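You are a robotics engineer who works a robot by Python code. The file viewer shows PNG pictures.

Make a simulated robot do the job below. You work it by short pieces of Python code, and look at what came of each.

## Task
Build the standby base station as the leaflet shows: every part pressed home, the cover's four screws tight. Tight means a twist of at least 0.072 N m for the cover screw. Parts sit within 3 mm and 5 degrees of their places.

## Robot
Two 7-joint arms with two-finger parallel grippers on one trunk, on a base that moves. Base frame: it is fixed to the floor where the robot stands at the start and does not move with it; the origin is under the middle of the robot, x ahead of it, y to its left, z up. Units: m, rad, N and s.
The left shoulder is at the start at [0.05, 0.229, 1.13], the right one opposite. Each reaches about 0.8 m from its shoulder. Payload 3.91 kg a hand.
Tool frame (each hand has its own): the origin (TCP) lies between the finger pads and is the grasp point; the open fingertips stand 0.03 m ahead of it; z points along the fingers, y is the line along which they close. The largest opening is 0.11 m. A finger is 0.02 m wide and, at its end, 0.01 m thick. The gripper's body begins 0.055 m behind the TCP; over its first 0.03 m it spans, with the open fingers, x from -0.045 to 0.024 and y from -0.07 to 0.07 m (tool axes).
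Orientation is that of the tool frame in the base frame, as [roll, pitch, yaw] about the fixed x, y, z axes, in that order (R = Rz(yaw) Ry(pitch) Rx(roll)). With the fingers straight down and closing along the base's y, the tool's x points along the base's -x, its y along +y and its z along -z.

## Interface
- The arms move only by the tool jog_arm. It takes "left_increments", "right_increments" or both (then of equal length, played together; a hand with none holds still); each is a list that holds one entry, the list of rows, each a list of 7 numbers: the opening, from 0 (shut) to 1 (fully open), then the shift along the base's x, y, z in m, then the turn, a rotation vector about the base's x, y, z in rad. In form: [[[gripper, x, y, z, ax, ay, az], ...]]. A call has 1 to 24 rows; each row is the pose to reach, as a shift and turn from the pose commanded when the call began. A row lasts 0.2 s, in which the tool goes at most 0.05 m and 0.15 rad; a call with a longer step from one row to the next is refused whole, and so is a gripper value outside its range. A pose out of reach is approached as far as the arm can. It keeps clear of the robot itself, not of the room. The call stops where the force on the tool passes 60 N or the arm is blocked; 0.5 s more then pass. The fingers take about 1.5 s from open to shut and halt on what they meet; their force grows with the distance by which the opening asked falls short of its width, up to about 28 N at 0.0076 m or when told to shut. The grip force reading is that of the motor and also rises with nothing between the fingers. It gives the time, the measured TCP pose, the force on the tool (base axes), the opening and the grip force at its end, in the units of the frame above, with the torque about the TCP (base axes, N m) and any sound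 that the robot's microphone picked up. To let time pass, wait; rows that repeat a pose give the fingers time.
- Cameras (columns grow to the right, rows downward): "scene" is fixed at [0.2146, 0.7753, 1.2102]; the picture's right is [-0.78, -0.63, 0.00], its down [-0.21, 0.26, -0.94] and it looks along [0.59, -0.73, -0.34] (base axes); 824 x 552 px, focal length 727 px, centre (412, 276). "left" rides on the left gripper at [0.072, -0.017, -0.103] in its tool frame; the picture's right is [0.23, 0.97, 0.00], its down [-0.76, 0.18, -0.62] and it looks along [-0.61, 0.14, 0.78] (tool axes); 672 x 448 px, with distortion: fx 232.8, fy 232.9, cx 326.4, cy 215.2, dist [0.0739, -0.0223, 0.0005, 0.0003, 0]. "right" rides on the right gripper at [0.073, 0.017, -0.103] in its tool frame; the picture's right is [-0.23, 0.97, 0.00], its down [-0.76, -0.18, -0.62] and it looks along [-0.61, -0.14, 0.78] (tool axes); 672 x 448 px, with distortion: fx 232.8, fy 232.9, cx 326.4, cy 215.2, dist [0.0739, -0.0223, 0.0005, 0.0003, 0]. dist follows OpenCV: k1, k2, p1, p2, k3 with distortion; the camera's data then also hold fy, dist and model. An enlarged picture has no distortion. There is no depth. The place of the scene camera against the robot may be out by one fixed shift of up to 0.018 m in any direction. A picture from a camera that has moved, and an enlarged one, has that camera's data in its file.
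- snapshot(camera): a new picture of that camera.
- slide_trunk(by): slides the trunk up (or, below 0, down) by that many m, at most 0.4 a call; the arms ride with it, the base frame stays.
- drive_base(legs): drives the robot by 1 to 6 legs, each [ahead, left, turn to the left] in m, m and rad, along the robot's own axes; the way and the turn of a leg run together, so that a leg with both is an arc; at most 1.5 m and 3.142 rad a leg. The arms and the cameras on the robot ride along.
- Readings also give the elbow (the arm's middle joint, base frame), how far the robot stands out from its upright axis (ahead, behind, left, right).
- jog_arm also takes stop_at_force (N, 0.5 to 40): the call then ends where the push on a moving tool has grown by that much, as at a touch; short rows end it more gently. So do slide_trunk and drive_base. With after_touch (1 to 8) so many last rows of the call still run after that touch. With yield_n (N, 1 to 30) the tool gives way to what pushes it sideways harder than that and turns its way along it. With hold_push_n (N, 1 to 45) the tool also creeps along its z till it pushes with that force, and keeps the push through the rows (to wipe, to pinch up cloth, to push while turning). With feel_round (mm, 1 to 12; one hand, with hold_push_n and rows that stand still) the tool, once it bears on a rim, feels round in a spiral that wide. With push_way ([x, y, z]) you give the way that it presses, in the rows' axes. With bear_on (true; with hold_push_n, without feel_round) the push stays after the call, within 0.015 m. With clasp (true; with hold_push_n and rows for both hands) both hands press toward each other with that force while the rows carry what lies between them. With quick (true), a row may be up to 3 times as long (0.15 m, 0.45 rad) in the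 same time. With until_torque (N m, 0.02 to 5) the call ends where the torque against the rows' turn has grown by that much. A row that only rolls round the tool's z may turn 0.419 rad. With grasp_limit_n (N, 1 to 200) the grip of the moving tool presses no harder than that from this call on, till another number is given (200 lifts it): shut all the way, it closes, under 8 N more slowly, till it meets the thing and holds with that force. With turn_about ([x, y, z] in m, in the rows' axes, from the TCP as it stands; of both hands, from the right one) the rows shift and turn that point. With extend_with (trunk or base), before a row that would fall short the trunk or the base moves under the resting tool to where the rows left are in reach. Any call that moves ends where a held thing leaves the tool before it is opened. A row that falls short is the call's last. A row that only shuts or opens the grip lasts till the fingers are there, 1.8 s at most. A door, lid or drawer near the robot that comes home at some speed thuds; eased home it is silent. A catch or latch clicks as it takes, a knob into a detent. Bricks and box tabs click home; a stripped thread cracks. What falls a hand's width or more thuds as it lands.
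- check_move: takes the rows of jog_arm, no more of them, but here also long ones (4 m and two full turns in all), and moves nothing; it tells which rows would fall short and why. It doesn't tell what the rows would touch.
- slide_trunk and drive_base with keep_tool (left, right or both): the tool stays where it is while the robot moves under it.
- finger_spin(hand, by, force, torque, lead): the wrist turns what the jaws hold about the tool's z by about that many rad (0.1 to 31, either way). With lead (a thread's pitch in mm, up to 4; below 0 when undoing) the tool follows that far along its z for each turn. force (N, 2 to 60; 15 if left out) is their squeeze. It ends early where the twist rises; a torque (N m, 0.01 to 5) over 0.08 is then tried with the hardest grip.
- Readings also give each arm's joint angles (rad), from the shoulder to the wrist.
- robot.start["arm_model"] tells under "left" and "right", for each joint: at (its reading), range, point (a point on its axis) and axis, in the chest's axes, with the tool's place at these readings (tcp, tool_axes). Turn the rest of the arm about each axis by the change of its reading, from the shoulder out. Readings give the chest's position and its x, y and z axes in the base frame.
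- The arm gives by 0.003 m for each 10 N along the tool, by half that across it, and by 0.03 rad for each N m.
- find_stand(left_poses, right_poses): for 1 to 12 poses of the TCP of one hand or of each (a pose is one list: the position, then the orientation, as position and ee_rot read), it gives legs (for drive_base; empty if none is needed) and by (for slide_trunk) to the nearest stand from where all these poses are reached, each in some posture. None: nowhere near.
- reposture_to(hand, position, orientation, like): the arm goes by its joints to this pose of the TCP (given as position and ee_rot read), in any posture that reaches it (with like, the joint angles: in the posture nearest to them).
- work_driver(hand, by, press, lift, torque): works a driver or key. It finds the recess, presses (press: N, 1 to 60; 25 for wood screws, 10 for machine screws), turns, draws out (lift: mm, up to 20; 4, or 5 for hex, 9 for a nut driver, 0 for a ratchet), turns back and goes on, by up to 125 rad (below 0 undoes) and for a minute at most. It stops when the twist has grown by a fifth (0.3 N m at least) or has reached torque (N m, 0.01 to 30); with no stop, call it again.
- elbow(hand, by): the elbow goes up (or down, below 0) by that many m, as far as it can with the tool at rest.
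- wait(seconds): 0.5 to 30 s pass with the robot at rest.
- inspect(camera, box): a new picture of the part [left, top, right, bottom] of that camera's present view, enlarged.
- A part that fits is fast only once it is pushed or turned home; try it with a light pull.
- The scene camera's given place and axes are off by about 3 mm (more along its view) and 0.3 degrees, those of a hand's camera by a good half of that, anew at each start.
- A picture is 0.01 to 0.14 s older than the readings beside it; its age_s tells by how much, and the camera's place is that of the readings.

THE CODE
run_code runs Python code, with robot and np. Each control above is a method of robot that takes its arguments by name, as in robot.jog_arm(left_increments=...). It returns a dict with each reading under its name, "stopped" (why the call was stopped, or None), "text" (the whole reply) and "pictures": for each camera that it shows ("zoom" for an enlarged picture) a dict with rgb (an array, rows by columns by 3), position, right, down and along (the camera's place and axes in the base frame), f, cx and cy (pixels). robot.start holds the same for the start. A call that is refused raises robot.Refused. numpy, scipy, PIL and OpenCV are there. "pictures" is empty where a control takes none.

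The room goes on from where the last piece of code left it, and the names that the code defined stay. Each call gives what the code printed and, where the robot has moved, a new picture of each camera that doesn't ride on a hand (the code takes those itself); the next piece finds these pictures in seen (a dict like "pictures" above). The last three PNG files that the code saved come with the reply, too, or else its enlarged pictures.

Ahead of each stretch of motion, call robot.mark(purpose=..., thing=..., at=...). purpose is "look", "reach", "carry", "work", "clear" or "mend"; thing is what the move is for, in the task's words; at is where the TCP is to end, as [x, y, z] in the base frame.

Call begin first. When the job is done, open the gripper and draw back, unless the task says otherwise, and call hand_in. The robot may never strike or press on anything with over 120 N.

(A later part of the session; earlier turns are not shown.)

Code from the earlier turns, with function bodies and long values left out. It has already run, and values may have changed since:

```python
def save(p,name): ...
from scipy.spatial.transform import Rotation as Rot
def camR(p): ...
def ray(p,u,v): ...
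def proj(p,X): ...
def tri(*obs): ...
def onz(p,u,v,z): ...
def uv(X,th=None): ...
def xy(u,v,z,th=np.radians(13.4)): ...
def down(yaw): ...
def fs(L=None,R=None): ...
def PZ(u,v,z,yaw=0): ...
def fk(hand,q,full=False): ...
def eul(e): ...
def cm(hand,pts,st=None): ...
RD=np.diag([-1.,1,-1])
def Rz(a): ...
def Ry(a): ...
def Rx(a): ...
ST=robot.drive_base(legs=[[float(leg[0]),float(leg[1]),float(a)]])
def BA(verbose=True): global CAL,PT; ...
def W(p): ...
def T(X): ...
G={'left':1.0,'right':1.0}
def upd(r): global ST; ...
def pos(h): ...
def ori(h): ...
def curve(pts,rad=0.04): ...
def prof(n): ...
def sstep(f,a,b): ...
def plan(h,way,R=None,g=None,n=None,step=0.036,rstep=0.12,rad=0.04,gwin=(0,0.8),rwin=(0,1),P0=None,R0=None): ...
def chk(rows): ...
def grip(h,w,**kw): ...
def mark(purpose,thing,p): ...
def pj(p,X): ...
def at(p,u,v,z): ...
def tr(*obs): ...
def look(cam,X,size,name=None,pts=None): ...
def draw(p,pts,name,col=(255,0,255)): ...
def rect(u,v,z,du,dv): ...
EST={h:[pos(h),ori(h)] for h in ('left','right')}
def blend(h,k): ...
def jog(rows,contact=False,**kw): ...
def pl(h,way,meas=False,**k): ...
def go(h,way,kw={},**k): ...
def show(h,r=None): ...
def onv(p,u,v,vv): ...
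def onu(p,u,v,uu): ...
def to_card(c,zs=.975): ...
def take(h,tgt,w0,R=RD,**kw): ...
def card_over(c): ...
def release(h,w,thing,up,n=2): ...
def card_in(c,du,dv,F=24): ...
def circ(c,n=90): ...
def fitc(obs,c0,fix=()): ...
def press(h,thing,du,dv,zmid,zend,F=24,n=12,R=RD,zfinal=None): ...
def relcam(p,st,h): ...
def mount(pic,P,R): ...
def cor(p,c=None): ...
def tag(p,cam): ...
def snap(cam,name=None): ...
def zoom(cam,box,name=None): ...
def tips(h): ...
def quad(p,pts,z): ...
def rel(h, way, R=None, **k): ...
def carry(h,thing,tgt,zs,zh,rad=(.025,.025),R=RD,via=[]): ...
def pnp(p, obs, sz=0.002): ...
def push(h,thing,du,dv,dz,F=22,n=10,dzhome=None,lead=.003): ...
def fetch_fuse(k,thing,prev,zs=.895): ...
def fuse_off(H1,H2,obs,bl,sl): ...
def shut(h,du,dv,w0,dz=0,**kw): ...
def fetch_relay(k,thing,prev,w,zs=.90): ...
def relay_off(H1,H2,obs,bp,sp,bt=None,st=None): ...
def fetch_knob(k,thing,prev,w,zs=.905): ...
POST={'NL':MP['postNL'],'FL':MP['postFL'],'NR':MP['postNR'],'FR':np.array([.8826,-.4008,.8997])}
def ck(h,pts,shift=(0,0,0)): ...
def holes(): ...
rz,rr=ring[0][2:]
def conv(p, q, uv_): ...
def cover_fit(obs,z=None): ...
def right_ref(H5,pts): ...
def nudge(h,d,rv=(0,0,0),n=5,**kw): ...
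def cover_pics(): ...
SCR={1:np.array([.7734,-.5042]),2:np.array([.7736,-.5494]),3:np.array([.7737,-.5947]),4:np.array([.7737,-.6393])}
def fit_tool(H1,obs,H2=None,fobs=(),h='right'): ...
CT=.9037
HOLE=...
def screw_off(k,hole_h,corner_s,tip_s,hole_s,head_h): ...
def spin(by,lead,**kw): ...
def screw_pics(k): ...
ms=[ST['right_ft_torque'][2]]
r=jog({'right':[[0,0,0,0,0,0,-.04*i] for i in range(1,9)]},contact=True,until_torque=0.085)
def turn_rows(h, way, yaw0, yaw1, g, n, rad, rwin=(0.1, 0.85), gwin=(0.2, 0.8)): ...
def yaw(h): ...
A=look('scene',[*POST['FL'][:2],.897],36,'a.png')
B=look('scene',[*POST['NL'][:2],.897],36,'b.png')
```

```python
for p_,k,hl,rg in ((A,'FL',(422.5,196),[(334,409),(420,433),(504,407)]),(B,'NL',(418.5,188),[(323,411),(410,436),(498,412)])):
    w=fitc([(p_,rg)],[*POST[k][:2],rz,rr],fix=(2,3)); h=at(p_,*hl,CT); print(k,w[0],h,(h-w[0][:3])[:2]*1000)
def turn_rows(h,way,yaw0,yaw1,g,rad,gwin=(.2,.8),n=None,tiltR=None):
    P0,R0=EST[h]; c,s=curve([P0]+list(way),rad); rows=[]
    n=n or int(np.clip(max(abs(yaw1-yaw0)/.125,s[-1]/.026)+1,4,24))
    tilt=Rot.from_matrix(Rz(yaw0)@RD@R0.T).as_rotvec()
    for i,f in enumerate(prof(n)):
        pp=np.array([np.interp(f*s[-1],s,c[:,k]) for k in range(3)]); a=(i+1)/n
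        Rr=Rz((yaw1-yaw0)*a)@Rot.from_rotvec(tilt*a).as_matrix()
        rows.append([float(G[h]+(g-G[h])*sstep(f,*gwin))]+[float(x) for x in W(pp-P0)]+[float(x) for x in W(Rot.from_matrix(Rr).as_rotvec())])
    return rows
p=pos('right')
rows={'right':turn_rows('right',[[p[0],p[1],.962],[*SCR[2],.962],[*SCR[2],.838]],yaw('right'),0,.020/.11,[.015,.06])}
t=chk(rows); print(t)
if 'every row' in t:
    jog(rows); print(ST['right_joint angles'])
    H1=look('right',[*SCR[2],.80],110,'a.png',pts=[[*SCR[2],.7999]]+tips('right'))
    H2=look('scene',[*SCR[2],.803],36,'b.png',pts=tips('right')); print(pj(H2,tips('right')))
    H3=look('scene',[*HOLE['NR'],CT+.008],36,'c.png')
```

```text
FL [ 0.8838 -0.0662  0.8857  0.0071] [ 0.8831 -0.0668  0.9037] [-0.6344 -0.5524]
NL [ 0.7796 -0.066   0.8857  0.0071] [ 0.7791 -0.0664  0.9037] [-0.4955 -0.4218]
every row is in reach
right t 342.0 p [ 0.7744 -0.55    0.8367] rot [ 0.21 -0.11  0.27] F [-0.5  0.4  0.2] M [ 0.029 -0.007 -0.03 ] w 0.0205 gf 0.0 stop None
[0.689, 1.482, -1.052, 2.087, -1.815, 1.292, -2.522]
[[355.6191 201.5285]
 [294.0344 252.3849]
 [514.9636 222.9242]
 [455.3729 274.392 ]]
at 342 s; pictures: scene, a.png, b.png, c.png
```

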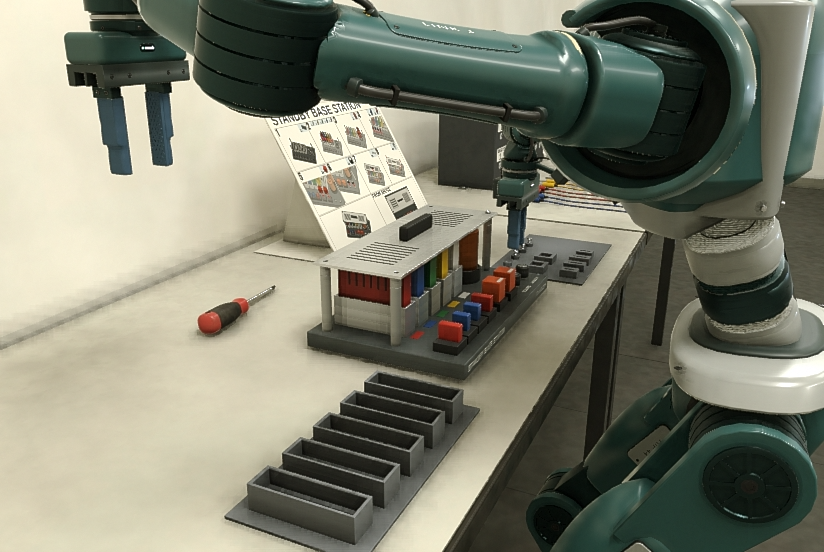

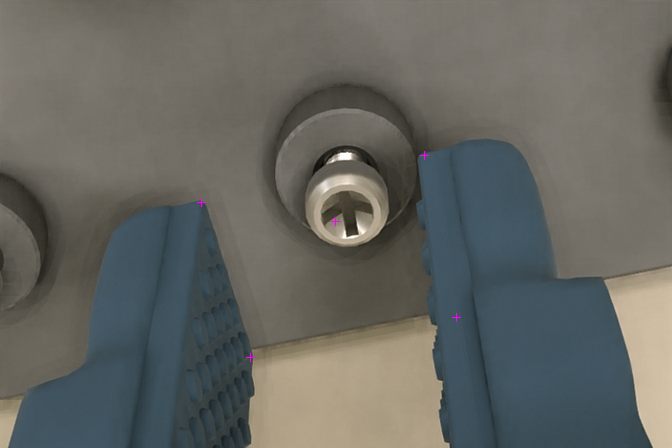

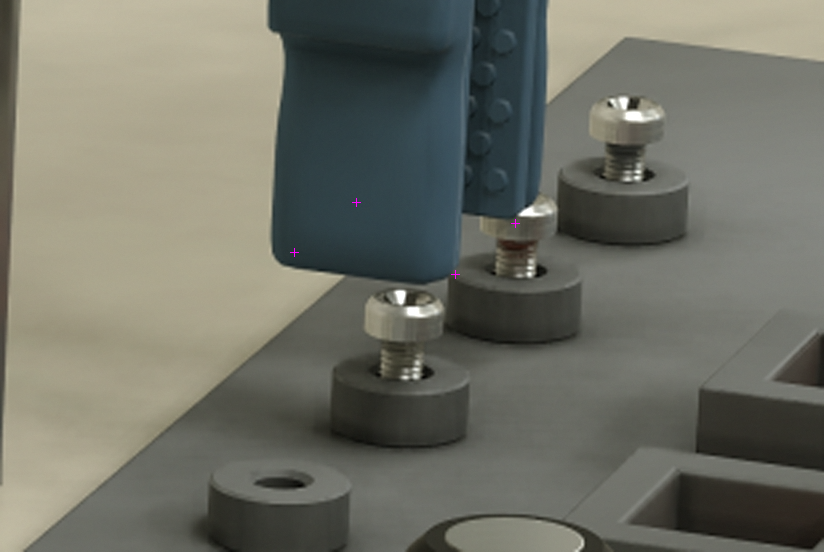

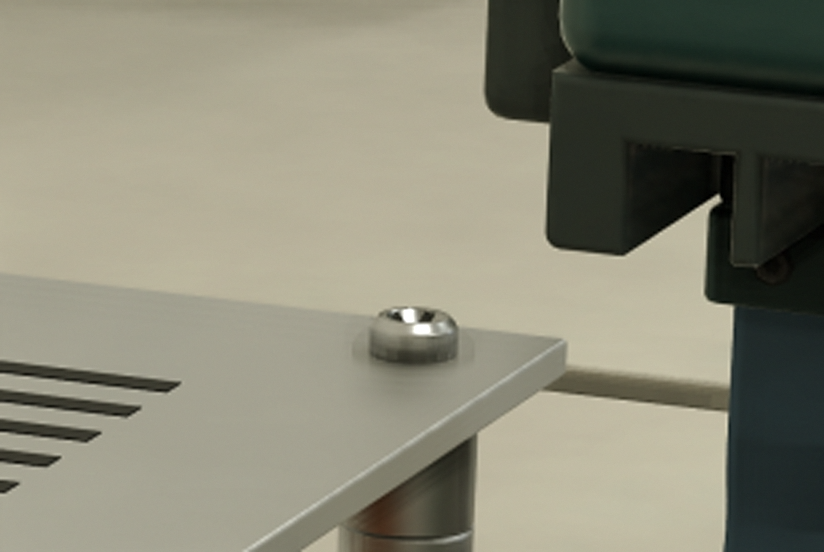

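```python
def pick_screw(i,head_h,corner_s):
    w=ST['right_gripper_width']
    q=fit_tool(H1,[([*SCR[i],.7999],head_h)],H2,[([.0097,-(w/2+.0013),.03],corner_s)]); P=q['tool'][0]; print(P)
    p=pos('right'); rel('right',[p+np.array([*SCR[i],.8243])-P],g=.016/.11,n=3)
    grip('right',0); assert .0068<ST['right_gripper_width']<.0095
    return look('right',[*SCR[i],.80],90,'c.png',pts=[[*SCR[i],.7999]]+tips('right'))
HG=pick_screw(2,(347,215),(517,217))
HOLE['FL']=np.array([.8831,-.0667]); HOLE['NL']=np.array([.7791,-.0664])
def to_hole(k,thing,zs=.985,R=RD):
    carry('right',thing,HOLE[k],zs,.950,rad=(.04,.025),R=R)
    a=look('right',[*HOLE[k],CT+.006],80,'a.png',pts=[[*HOLE[k],CT]]+tips('right'))
    b=look('scene',[*HOLE[k],CT+.008],40,'b.png',pts=tips('right')); print(np.round(pj(b,tips('right'))).tolist(),ST['right_joint angles']); return a,b
H1,H2=to_hole('FL','second cover screw')
```

```text
shift [ 0.254  -1.4101  0.3289] res [-0.1  0.1 -0.1 -0.1  0.2 -0.9  0.2]
[ 0.7747 -0.5515  0.837 ]
right t 343.0 p [ 0.7734 -0.5477  0.8245] rot [ 0.09 -0.11 -0.07] F [ 0.2  0.3 -0.4] M [-0.017 -0.027  0.02 ] w 0.0164 gf 0.1 stop None
right t 343.6 p [ 0.7732 -0.5476  0.8244] rot [ 0.09 -0.11 -0.07] F [ 0.4 -0.1  0.1] M [ 0.008 -0.053 -0.02 ] w 0.0082 gf 28.0 stop None
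right t 348.8 p [ 0.8821 -0.066   0.9503] rot [ 0.09 -0.23 -0.07] F [-0.2  0.4 -0.1] M [-0.078  0.019  0.   ] w 0.0081 gf 27.4 stop None
[[354.0, 141.0], [283.0, 175.0], [556.0, 173.0], [487.0, 208.0]] [1.478, -0.066, -1.464, 1.297, -1.693, 1.651, -1.785]
at 349 s; pictures: scene, c.png, a.png, b.png
```

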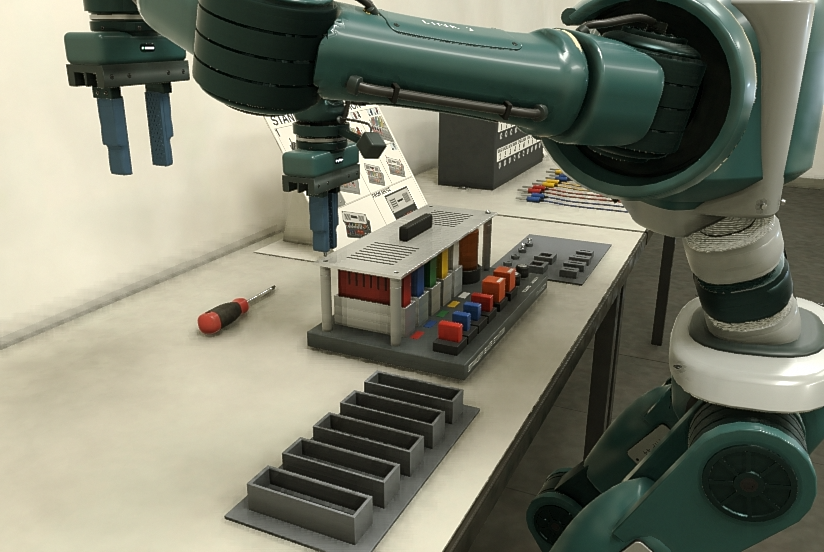

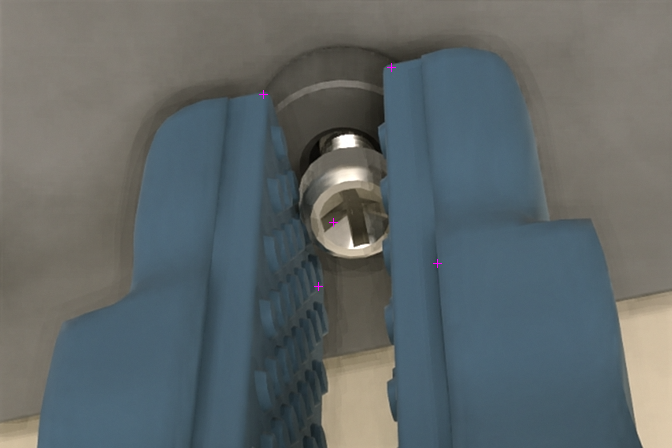

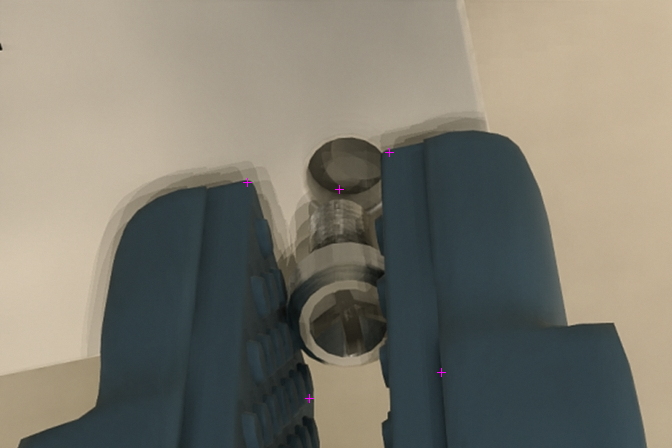

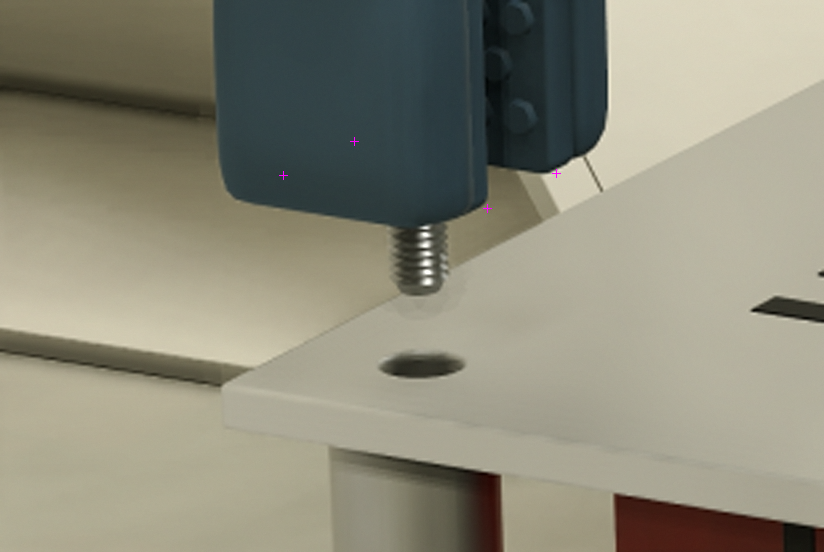

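```python
d,P=screw_off('FL',(346,175),(551,172),(421,288),(422,364),(348,322)); print(d)
def insert(k,d,bias=(0,0)):
    p=pos('right'); du,dv=d[0]+bias[0],d[1]+bias[1]
    rel('right',[p+[du,dv,-.002],p+[du,dv,d[2]-.0100]],n=10,rad=.001,kw=dict(stop_at_force=3.5)); print(pos('right')-p)
    return screw_pics(k)
if np.abs(d[:2]).max()<.003: H1,H2=insert('FL',d,(.0003,.00025))
```

```text
shift [ 1.169  -0.8473 -0.2125] res [ 0.2  0.4 -0.5 -0.3  0.8 -0.6 -0.1]
tool [ 0.8833 -0.0669  0.9501] tip [ 0.883  -0.0668  0.9102] head [ 0.8833 -0.0668  0.9262] hole [ 0.8831 -0.0667  0.9037]
[ 0.0001  0.0001 -0.0065]
right t 351.0 p [ 0.8844 -0.066   0.9405] rot [ 0.09 -0.11 -0.07] F [-0.1  0.   0.2] M [ 0.007 -0.012 -0.01 ] w 0.0081 gf 28.0 stop stopped in row 8 (right hand): the force on the tool changed by as much as was asked; the commanded pose now lies on the row's line, as far along as the tool got
    stopped in row 8 (right hand): the force on the tool changed by as much as was asked; the commanded pose now lies on the row's line, as far along as the tool got
[ 0.0023  0.0001 -0.0098]
[[334.0, 260.0], [264.0, 295.0], [536.0, 292.0], [467.0, 328.0]] [[422.0, 372.0], [421.0, 326.0]]
at 351 s; pictures: scene, a.png, b.png
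```

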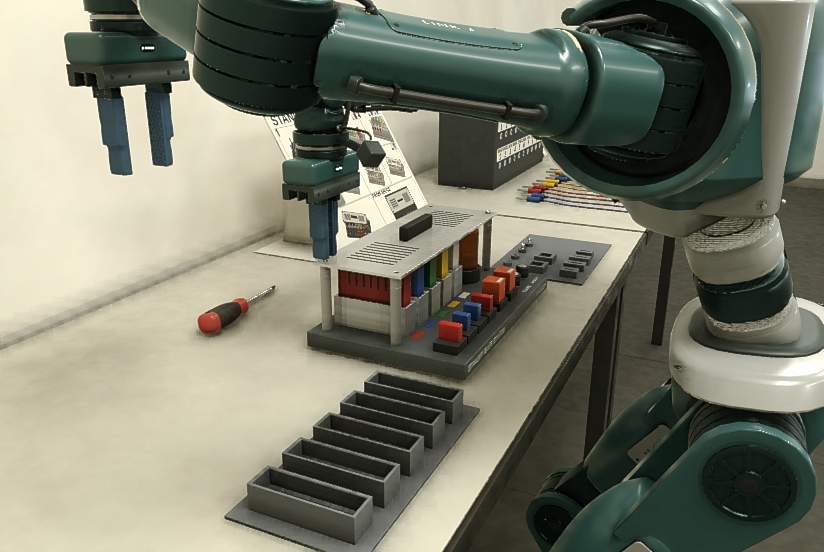

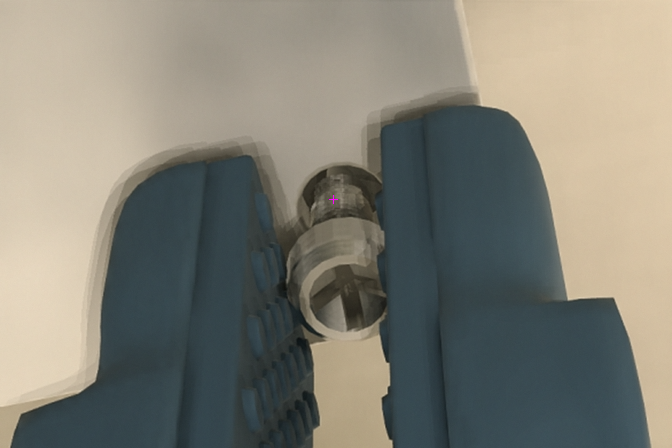

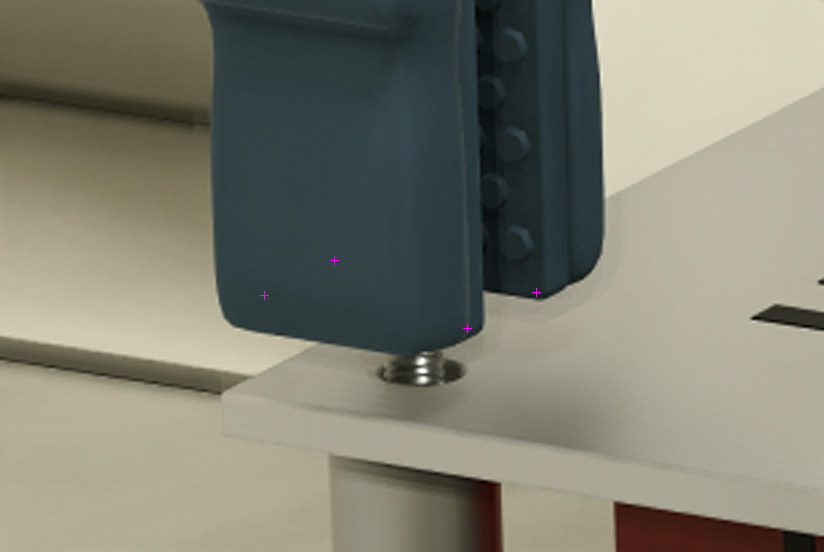

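```python
p=pos('right')
rel('right',[p+[-.0005,.0008,-.0005],p+[-.0005,.0008,-.0072]],n=8,rad=.0003,kw=dict(stop_at_force=6)); print(pos('right')-p)
H1,H2=screw_pics('FL')
```

```text
right t 353.6 p [ 0.8839 -0.0655  0.9349] rot [ 0.21 -0.11 -0.07] F [0.1 0.4 0.1] M [ 0.027 -0.017 -0.03 ] w 0.0081 gf 28.0 stop stopped in row 8 (right hand): the force on the tool changed by as much as was asked; the commanded pose now lies on the row's line, as far along as the tool got
    stopped in row 8 (right hand): the force on the tool changed by as much as was asked; the commanded pose now lies on the row's line, as far along as the tool got
[-0.0005  0.0004 -0.0056]
[[339.0, 327.0], [268.0, 363.0], [541.0, 360.0], [471.0, 396.0]] [[422.0, 372.0], [421.0, 326.0]]
at 354 s; pictures: scene, a.png, b.png
```

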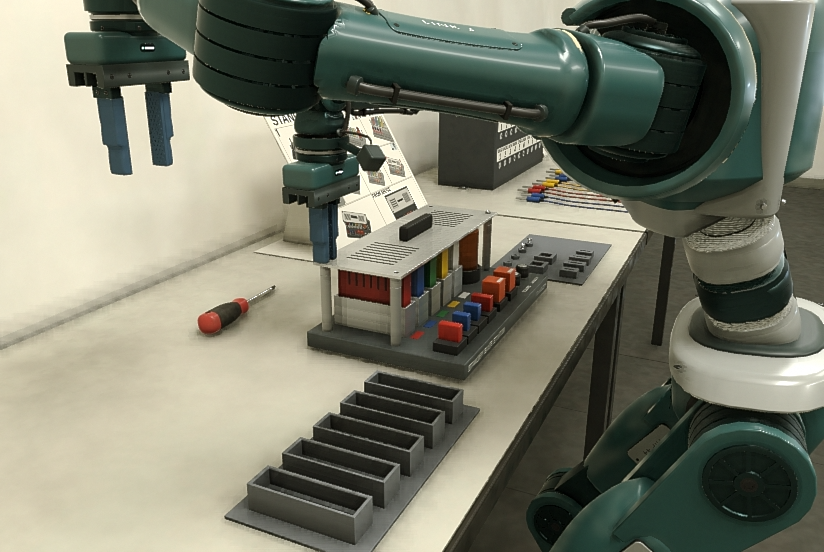

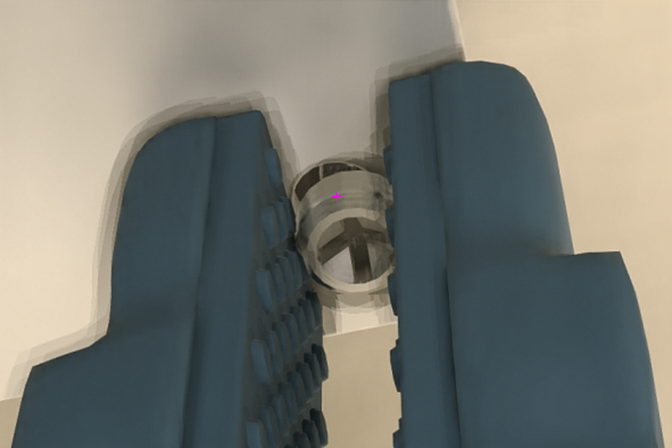

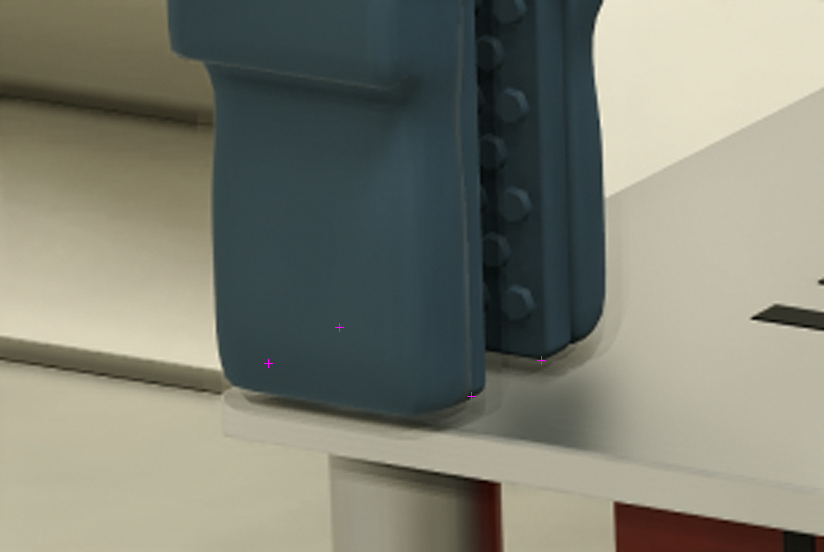

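```python
mark('work','second cover screw',pos('right'))
r=spin(7,0.3)
H1,H2=screw_pics('FL'); print(np.degrees(yaw('right')))
```

```text
right t 370.3 p [ 0.8842 -0.0647  0.9333] rot [ -0.17   0.59 138.52] F [1.1 0.4 0. ] M [-0.017  0.014 -0.01 ] w 0.0151 gf 0.0 stop None
    fingers rolled: 6.999 | strokes: 3
[1.436, -0.079, -1.461, 1.278, -1.737, 1.655, 2.07]
[[328.0, 430.0], [539.0, 403.0], [262.0, 360.0], [469.0, 334.0]] [[422.0, 372.0], [421.0, 326.0]]
138.52506803858967
at 370 s; pictures: scene, a.png, b.png
```

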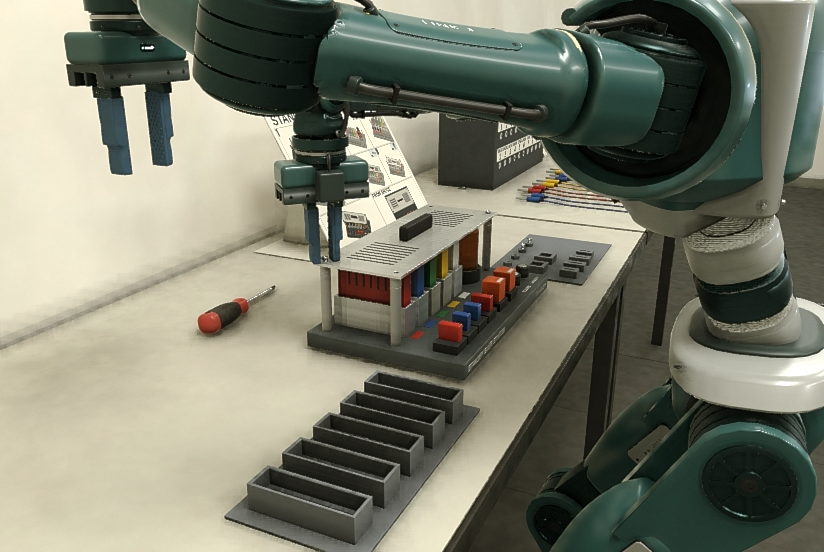

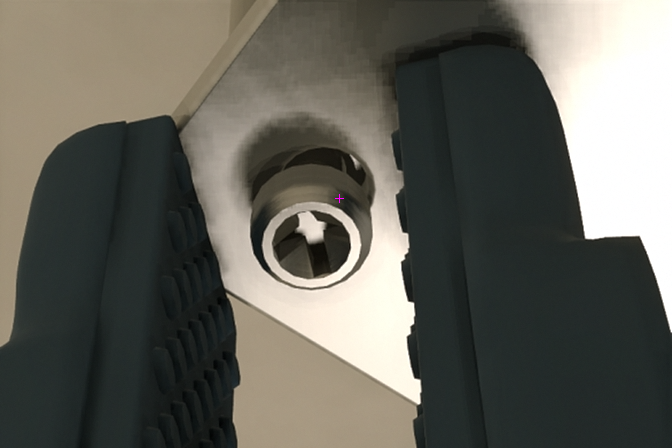

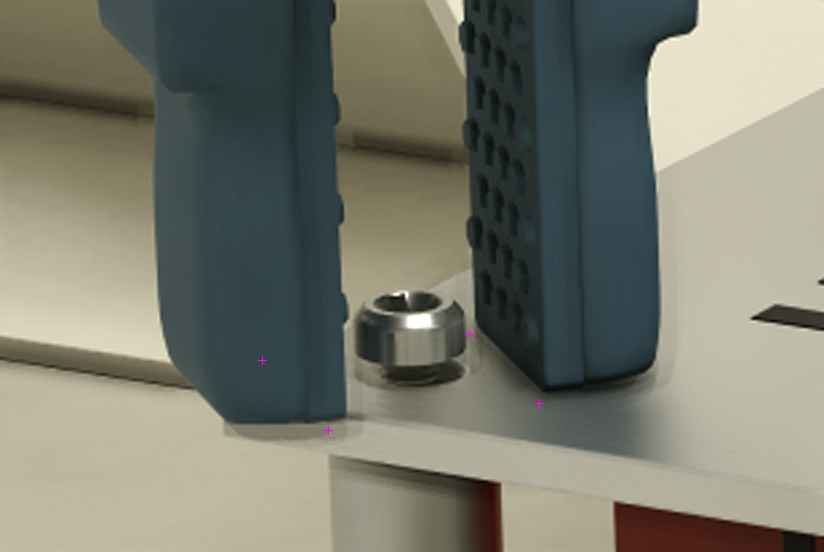

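```python
def to_screw(i,thing,y1):
    p=pos('right'); mark('reach',thing,[*SCR[i],.8248]); y0=yaw('right')
    if ST['right_joint angles'][6]>-0.5 and y0>0: y0-=2*np.pi
    rows={'right':turn_rows('right',[[p[0],p[1],.978],[*SCR[i],.978],[*SCR[i],.838]],y0,y1,.020/.11,[.025,.07])}
    t=chk(rows); print(t,y0)
    assert 'every row' in t
    jog(rows); print(ST['right_joint angles'])
    a=look('right',[*SCR[i],.80],110,'a.png',pts=[[*SCR[i],.7999]]+tips('right'))
    b=look('scene',[*SCR[i],.803],36,'b.png',pts=tips('right')); print(np.round(pj(b,tips('right'))).tolist()); return a,b
H1,H2=to_screw(3,'third cover screw',np.radians(-25))
```

```text
right hand would fall short: row 22, 23, 24 (row 22: joint 6, 7 at its end (1 is at the shoulder); short by 0.003 m and 1.012 rad; another posture of the arm reaches the last pose; with extend_with the robot looks for a place from which the rows are in reach) -3.865466773357033
Traceback (most recent call last):
  File "code111", line 11, in <module>
    H1,H2=to_screw(3,'third cover screw',np.radians(-25))
          ~~~~~~~~^^^^^^^^^^^^^^^^^^^^^^^^^^^^^^^^^^^^^^^
  File "code111", line 7, in to_screw
    assert 'every row' in t
           ^^^^^^^^^^^^^^^^
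AssertionError
at 370 s; pictures: scene
```

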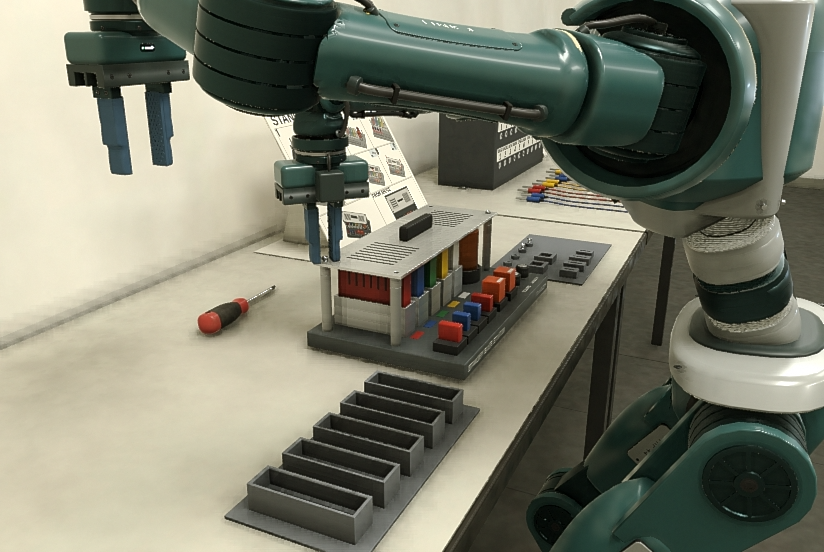

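```python
_tr=turn_rows
def turn_rows(h,way,yaw0,yaw1,g,rad,**k):
    rows=_tr(h,way,yaw0,yaw1,g,rad,**k); s=np.sign(yaw1-yaw0)
    for r in rows:
        v=np.array(r[4:]); n=np.linalg.norm(v)
        if n>1 and v[2]*s<0: r[4:]=[float(x) for x in v*(1-2*np.pi/n)]
    return rows
H1,H2=to_screw(3,'third cover screw',np.radians(-25))
```

```text
every row is in reach -3.865466773357033
right t 375.5 p [ 0.7734 -0.5942  0.839 ] rot [ -0.23   0.17 -24.49] F [-0.6  0.6  0.8] M [-0.017  0.014  0.02 ] w 0.0198 gf 0.1 stop None
[1.065, 1.557, -1.449, 2.002, -1.745, 1.23, -2.236]
[[420.0, 201.0], [294.0, 235.0], [543.0, 236.0], [416.0, 271.0]]
at 376 s; pictures: scene, a.png, b.png
```

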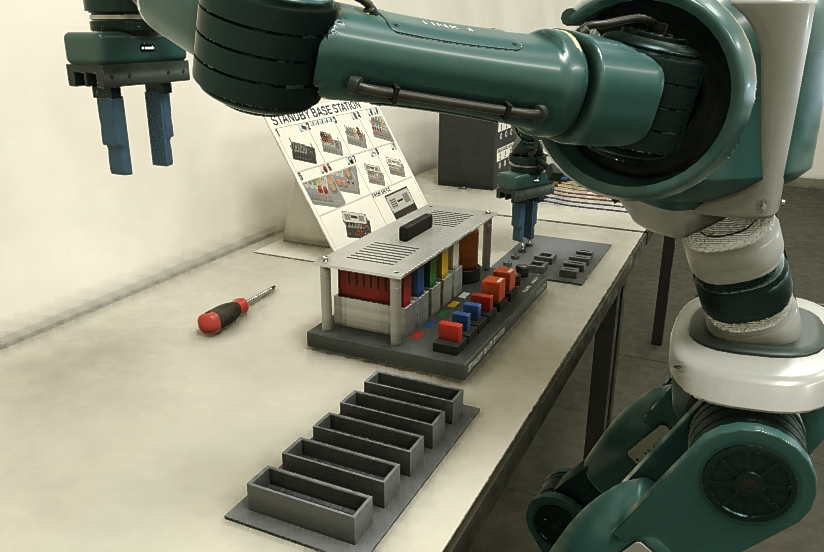

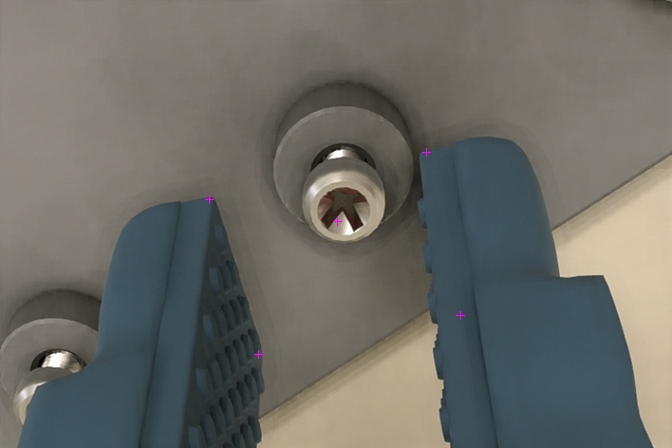

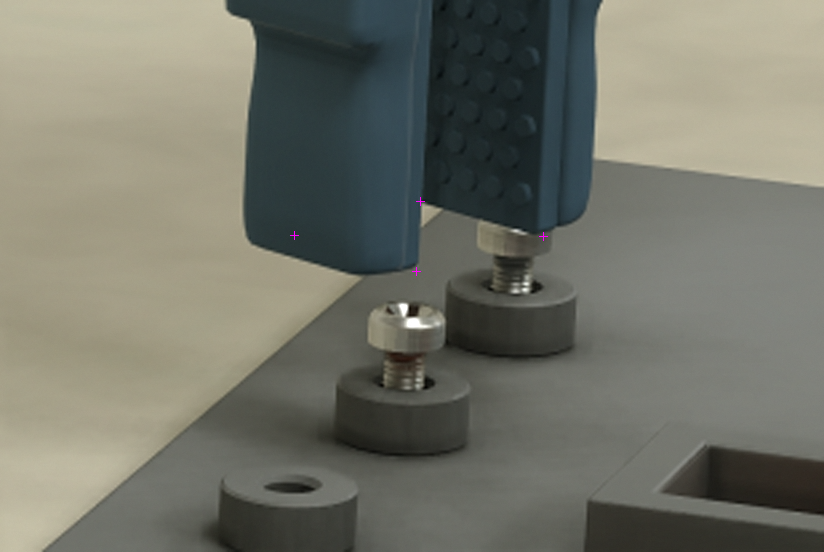

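```python
HG=pick_screw(3,(344,210),(540,232))
A=look('scene',[*POST['NL'][:2],.897],36); HOLE['NL']=np.array([.7791,-.0664])
H1,H2=to_hole('NL','third cover screw',zs=.98)
```

```text
shift [ 0.5784 -1.2903  0.087 ] res [-0.2 -0.   0.3  0.   0.4 -0.9  0.1]
[ 0.774  -0.5955  0.8391]
right t 376.5 p [ 0.7721 -0.5949  0.8237] rot [ -0.19   0.1  -24.72] F [-0.1  0.2  0.6] M [-0.003  0.032  0.01 ] w 0.0165 gf 0.1 stop None
right t 377.0 p [ 0.7722 -0.5948  0.8238] rot [ -0.19   0.1  -24.72] F [-0.1 -0.3 -0.2] M [-0.01   0.002  0.01 ] w 0.0081 gf 27.6 stop None
right t 382.2 p [ 0.7782 -0.065   0.9523] rot [ 0.09  0.17 -0.02] F [0.4 0.  0.2] M [-0.009 -0.039 -0.01 ] w 0.0074 gf 27.8 stop None
[[339.0, 119.0], [280.0, 153.0], [561.0, 152.0], [504.0, 187.0]] [1.457, -0.033, -1.48, 1.679, -1.672, 1.676, -1.435]
at 382 s; pictures: scene, c.png, a.png, b.png
```

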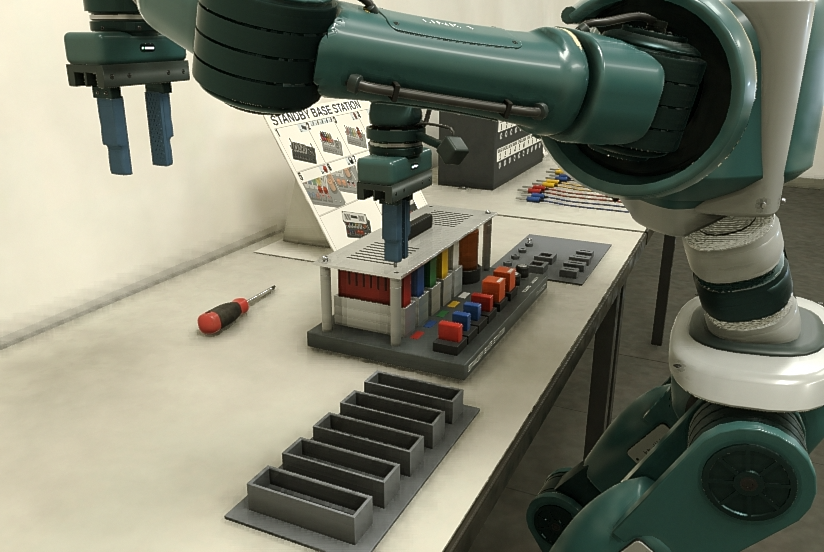

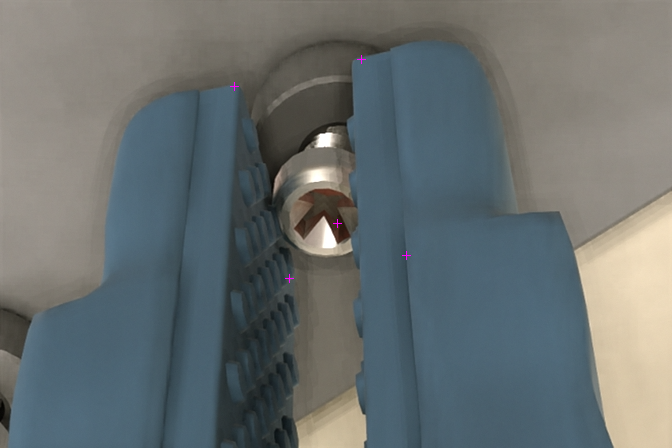

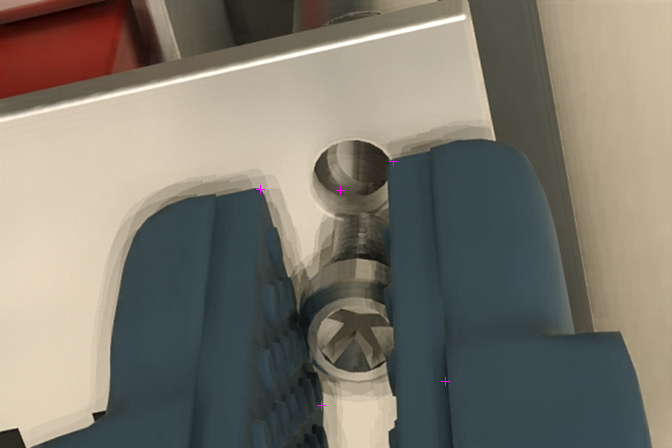

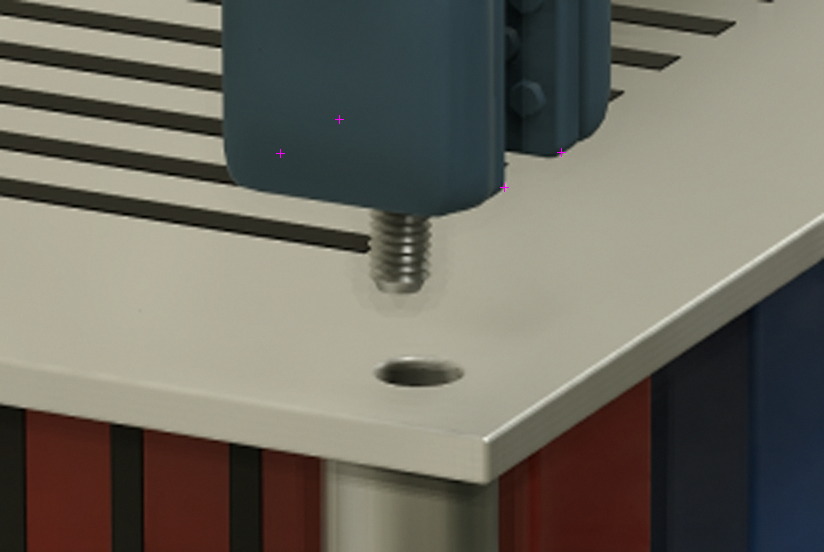

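```python
w=ST['right_gripper_width']
q=fit_tool(H1,[([*HOLE['NL'],CT],(352,178))],H2,[([.0097,-(w/2+.0013),.03],(560,155))]); P,R=q['tool']
vb=(P+R@[0,0,.04])[1]+.0009; tip=onv(H2,399,286,vb); hs=onv(H2,419.5,372,HOLE['NL'][1]); print(P,tip,hs)
d=np.array([hs[0]-tip[0],HOLE['NL'][1]-vb,hs[2]-tip[2]]); print(d)
def insert(k,d,bias=(0,0),F=6):
    p=pos('right'); du,dv=d[0]+bias[0],d[1]+bias[1]
    rel('right',[p+[du,dv,-.002],p+[du,dv,d[2]-.0112]],n=10,rad=.001,kw=dict(stop_at_force=F)); print(pos('right')-p)
    return screw_pics(k)
if np.abs(d[:2]).max()<.003: H1,H2=insert('NL',d,(.0003,.0005))
```

```text
shift [ 1.039  -1.3163 -0.6483] res [ 0.3  0.9 -1.1 -0.6  0.7 -0.9 -0.4]
[ 0.7793 -0.0663  0.9517] [ 0.7803 -0.0654  0.9109] [ 0.779  -0.0664  0.9037]
[-0.0013 -0.001  -0.0072]
right t 384.8 p [ 0.7765 -0.0663  0.9345] rot [ 0.26  0.11 -0.02] F [-0.8  2.3  0.1] M [0.095 0.008 0.02 ] w 0.0082 gf 27.7 stop stopped in row 10 (right hand): the force on the tool changed by as much as was asked; the commanded pose now lies on the row's line, as far along as the tool got
    stopped in row 10 (right hand): the force on the tool changed by as much as was asked; the commanded pose now lies on the row's line, as far along as the tool got
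[-0.0018 -0.0013 -0.0178]
[[369.0, 331.0], [306.0, 370.0], [590.0, 366.0], [529.0, 406.0]] [[419.0, 372.0], [418.0, 324.0]]
at 385 s; pictures: scene, a.png, b.png
```

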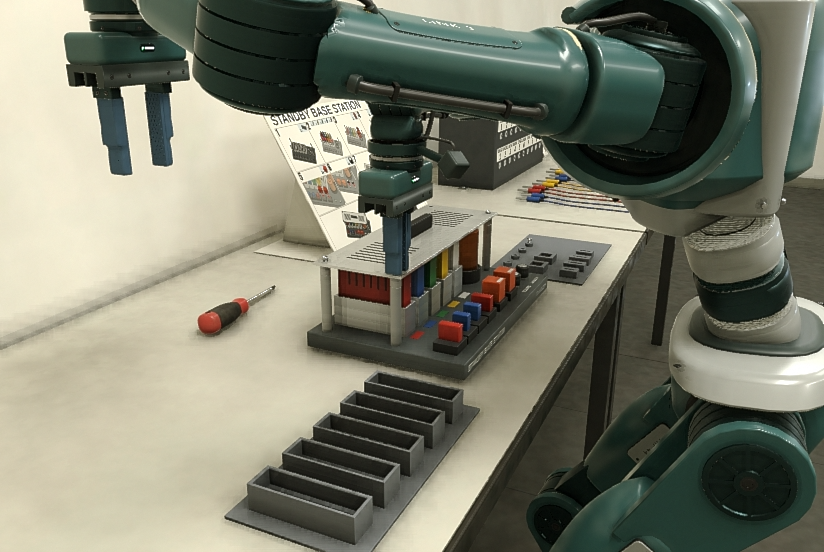

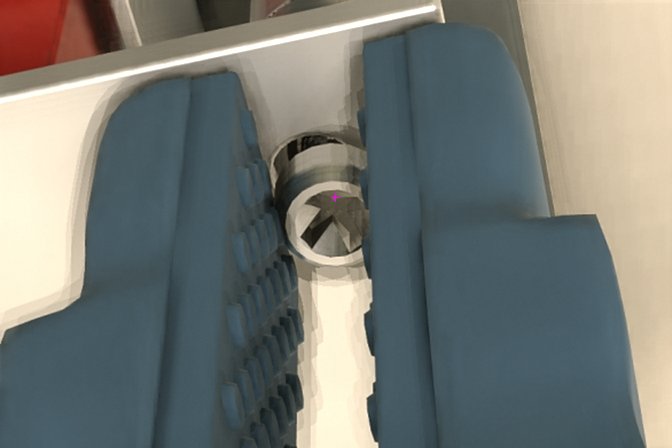

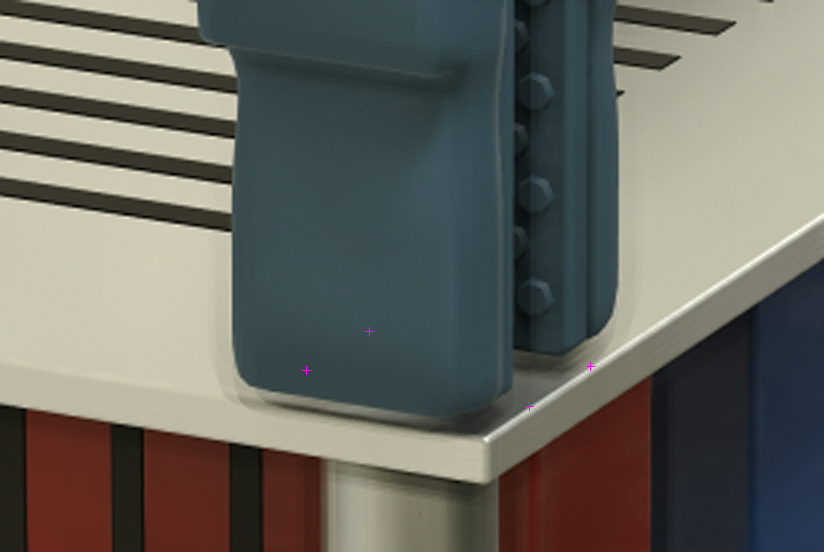

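```python
mark('work','third cover screw',pos('right'))
r=spin(7,0.3)
H1,H2=screw_pics('NL'); print(np.degrees(yaw('right')))
```

```text
right t 401.5 p [ 0.7785 -0.0646  0.9354] rot [  0.12   0.32 138.75] F [-0.2  0.1 -0.4] M [0.019 0.037 0.01 ] w 0.0149 gf 0.1 stop None
    fingers rolled: 6.999 | strokes: 3
[1.388, -0.044, -1.463, 1.669, -1.74, 1.705, 2.412]
[[358.0, 411.0], [567.0, 382.0], [267.0, 336.0], [473.0, 308.0]] [[419.0, 372.0], [418.0, 324.0]]
138.754251156642
at 402 s; pictures: scene, a.png, b.png
```

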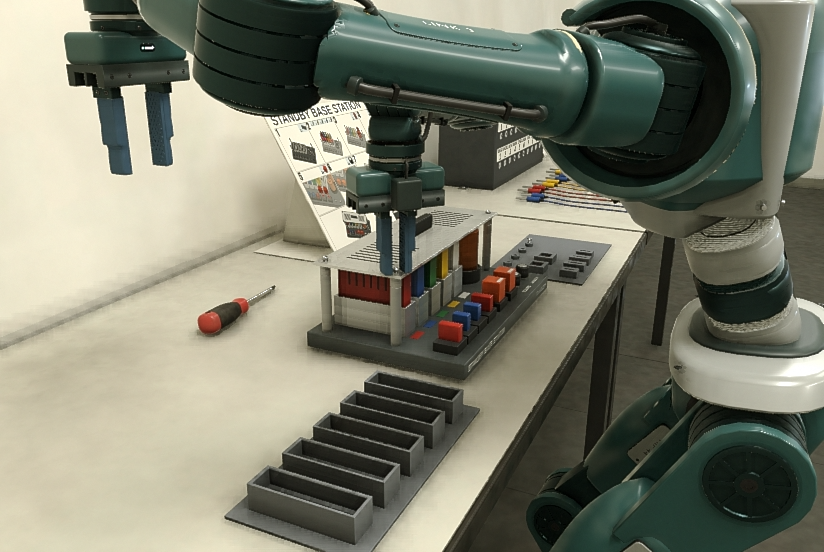

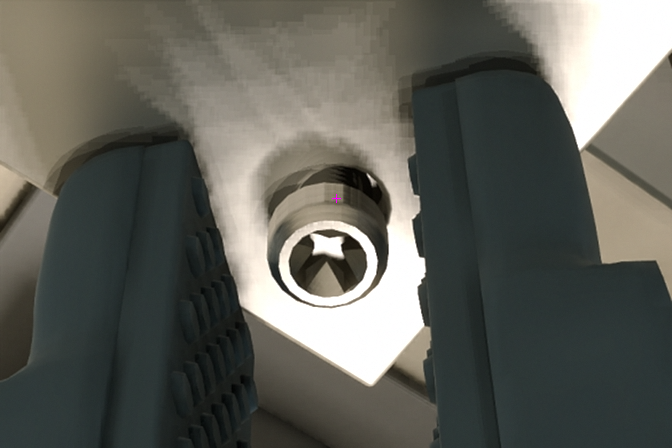

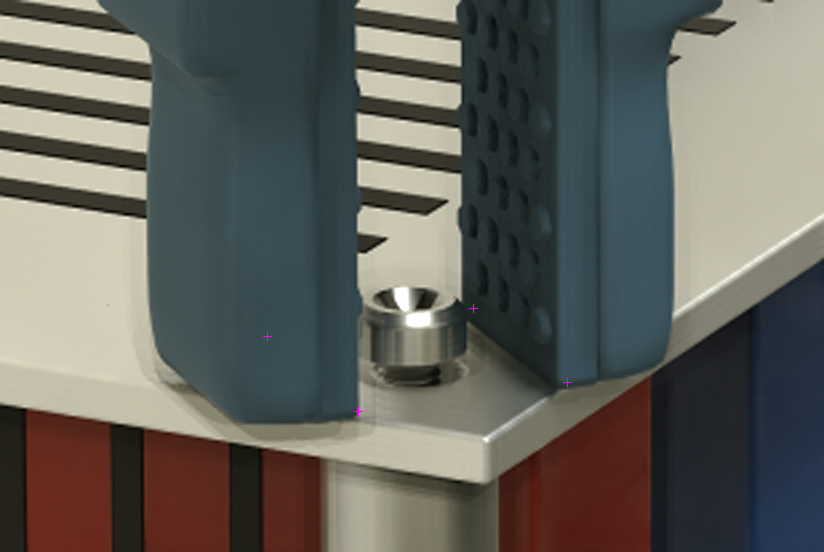

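```python
H1,H2=to_screw(4,'fourth cover screw',np.radians(-25))
A=look('scene',[*POST['FR'][:2],.90],36,'c.png',pts=[POST['FR']+[0,0,.0041]])
```

```text
every row is in reach -3.861466773357033
right t 406.8 p [ 0.7737 -0.6403  0.8365] rot [  0.02   0.23 -24.61] F [-0.4  0.2 -0.7] M [-0.017 -0.027  0.07 ] w 0.0203 gf 0.1 stop None
[1.07, 1.595, -1.475, 1.878, -1.686, 1.187, -2.402]
[[418.0, 208.0], [294.0, 240.0], [538.0, 241.0], [413.0, 274.0]]
at 407 s; pictures: scene, a.png, b.png, c.png
```

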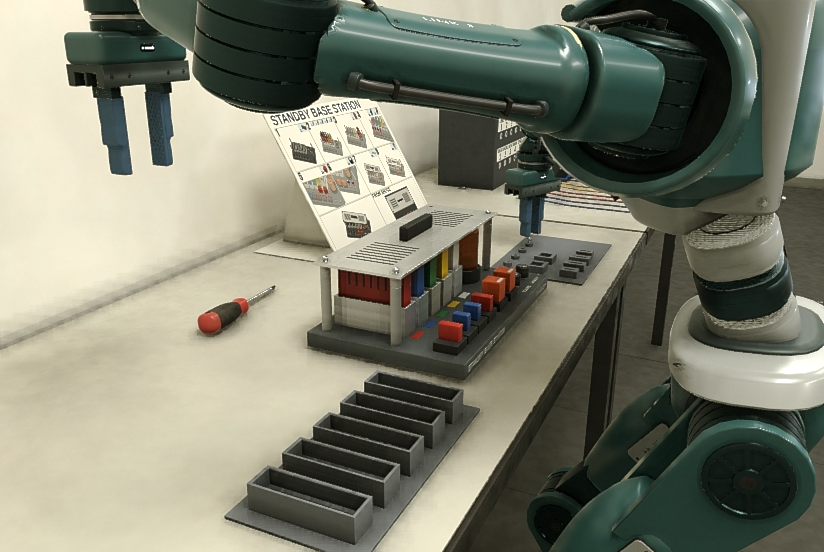

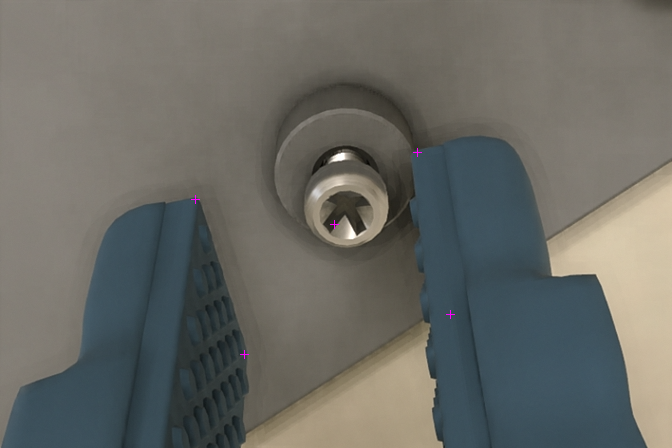

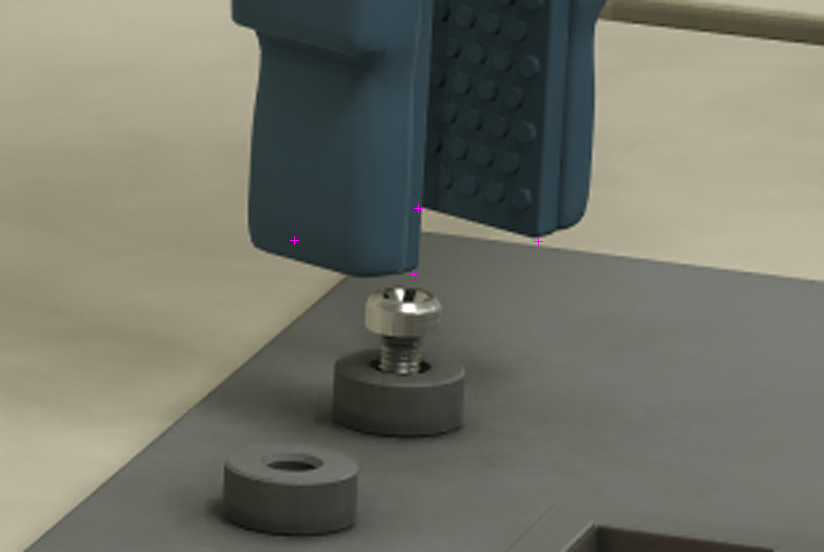

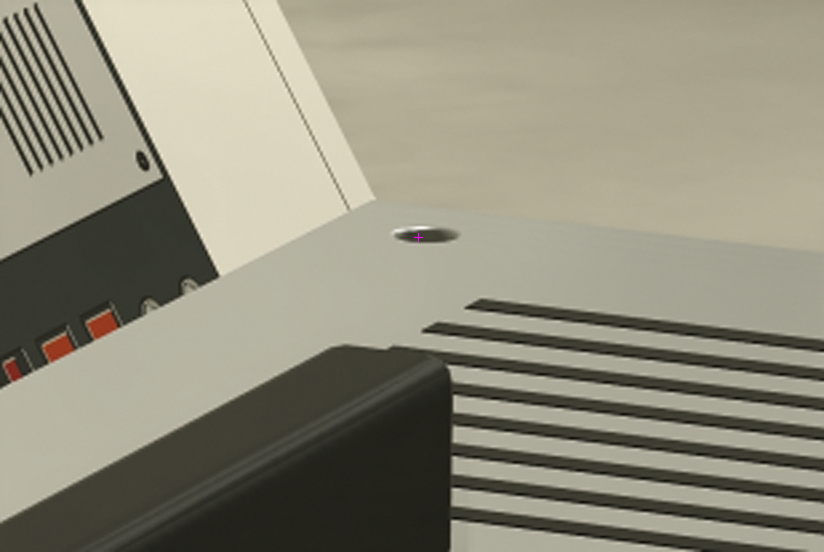

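```python
hfr=at(A,425.5,235,CT); print(hfr); HOLE['FR']=np.array([.8824,-.402])
HG=pick_screw(4,(347,216),(539,236))
H1,H2=to_hole('FR','fourth cover screw',zs=.975)
```

```text
[ 0.8825 -0.4025  0.9037]
shift [-0.0309 -1.5883  0.0932] res [-0.6 -0.4  1.   0.4 -0.  -1.1  0.1]
[ 0.7736 -0.6419  0.8366]
right t 407.8 p [ 0.7743 -0.6371  0.824 ] rot [  0.02   0.23 -24.72] F [-0.1  0.2 -0.3] M [-0.013  0.034  0.01 ] w 0.0161 gf 0.0 stop None
right t 408.3 p [ 0.7743 -0.637   0.824 ] rot [  0.02   0.23 -24.72] F [-0.8  0.7  0.6] M [-0.022 -0.005  0.01 ] w 0.0075 gf 28.1 stop None
right t 412.4 p [ 0.8822 -0.4006  0.9494] rot [-0.26 -0.34  0.33] F [ 0.2 -0.1 -0.5] M [-0.026 -0.025  0.01 ] w 0.008 gf 27.8 stop None
[[343.0, 186.0], [302.0, 207.0], [510.0, 205.0], [470.0, 226.0]] [1.407, 0.932, -1.377, 1.897, -1.649, 1.66, -2.194]
at 412 s; pictures: scene, c.png, a.png, b.png
```

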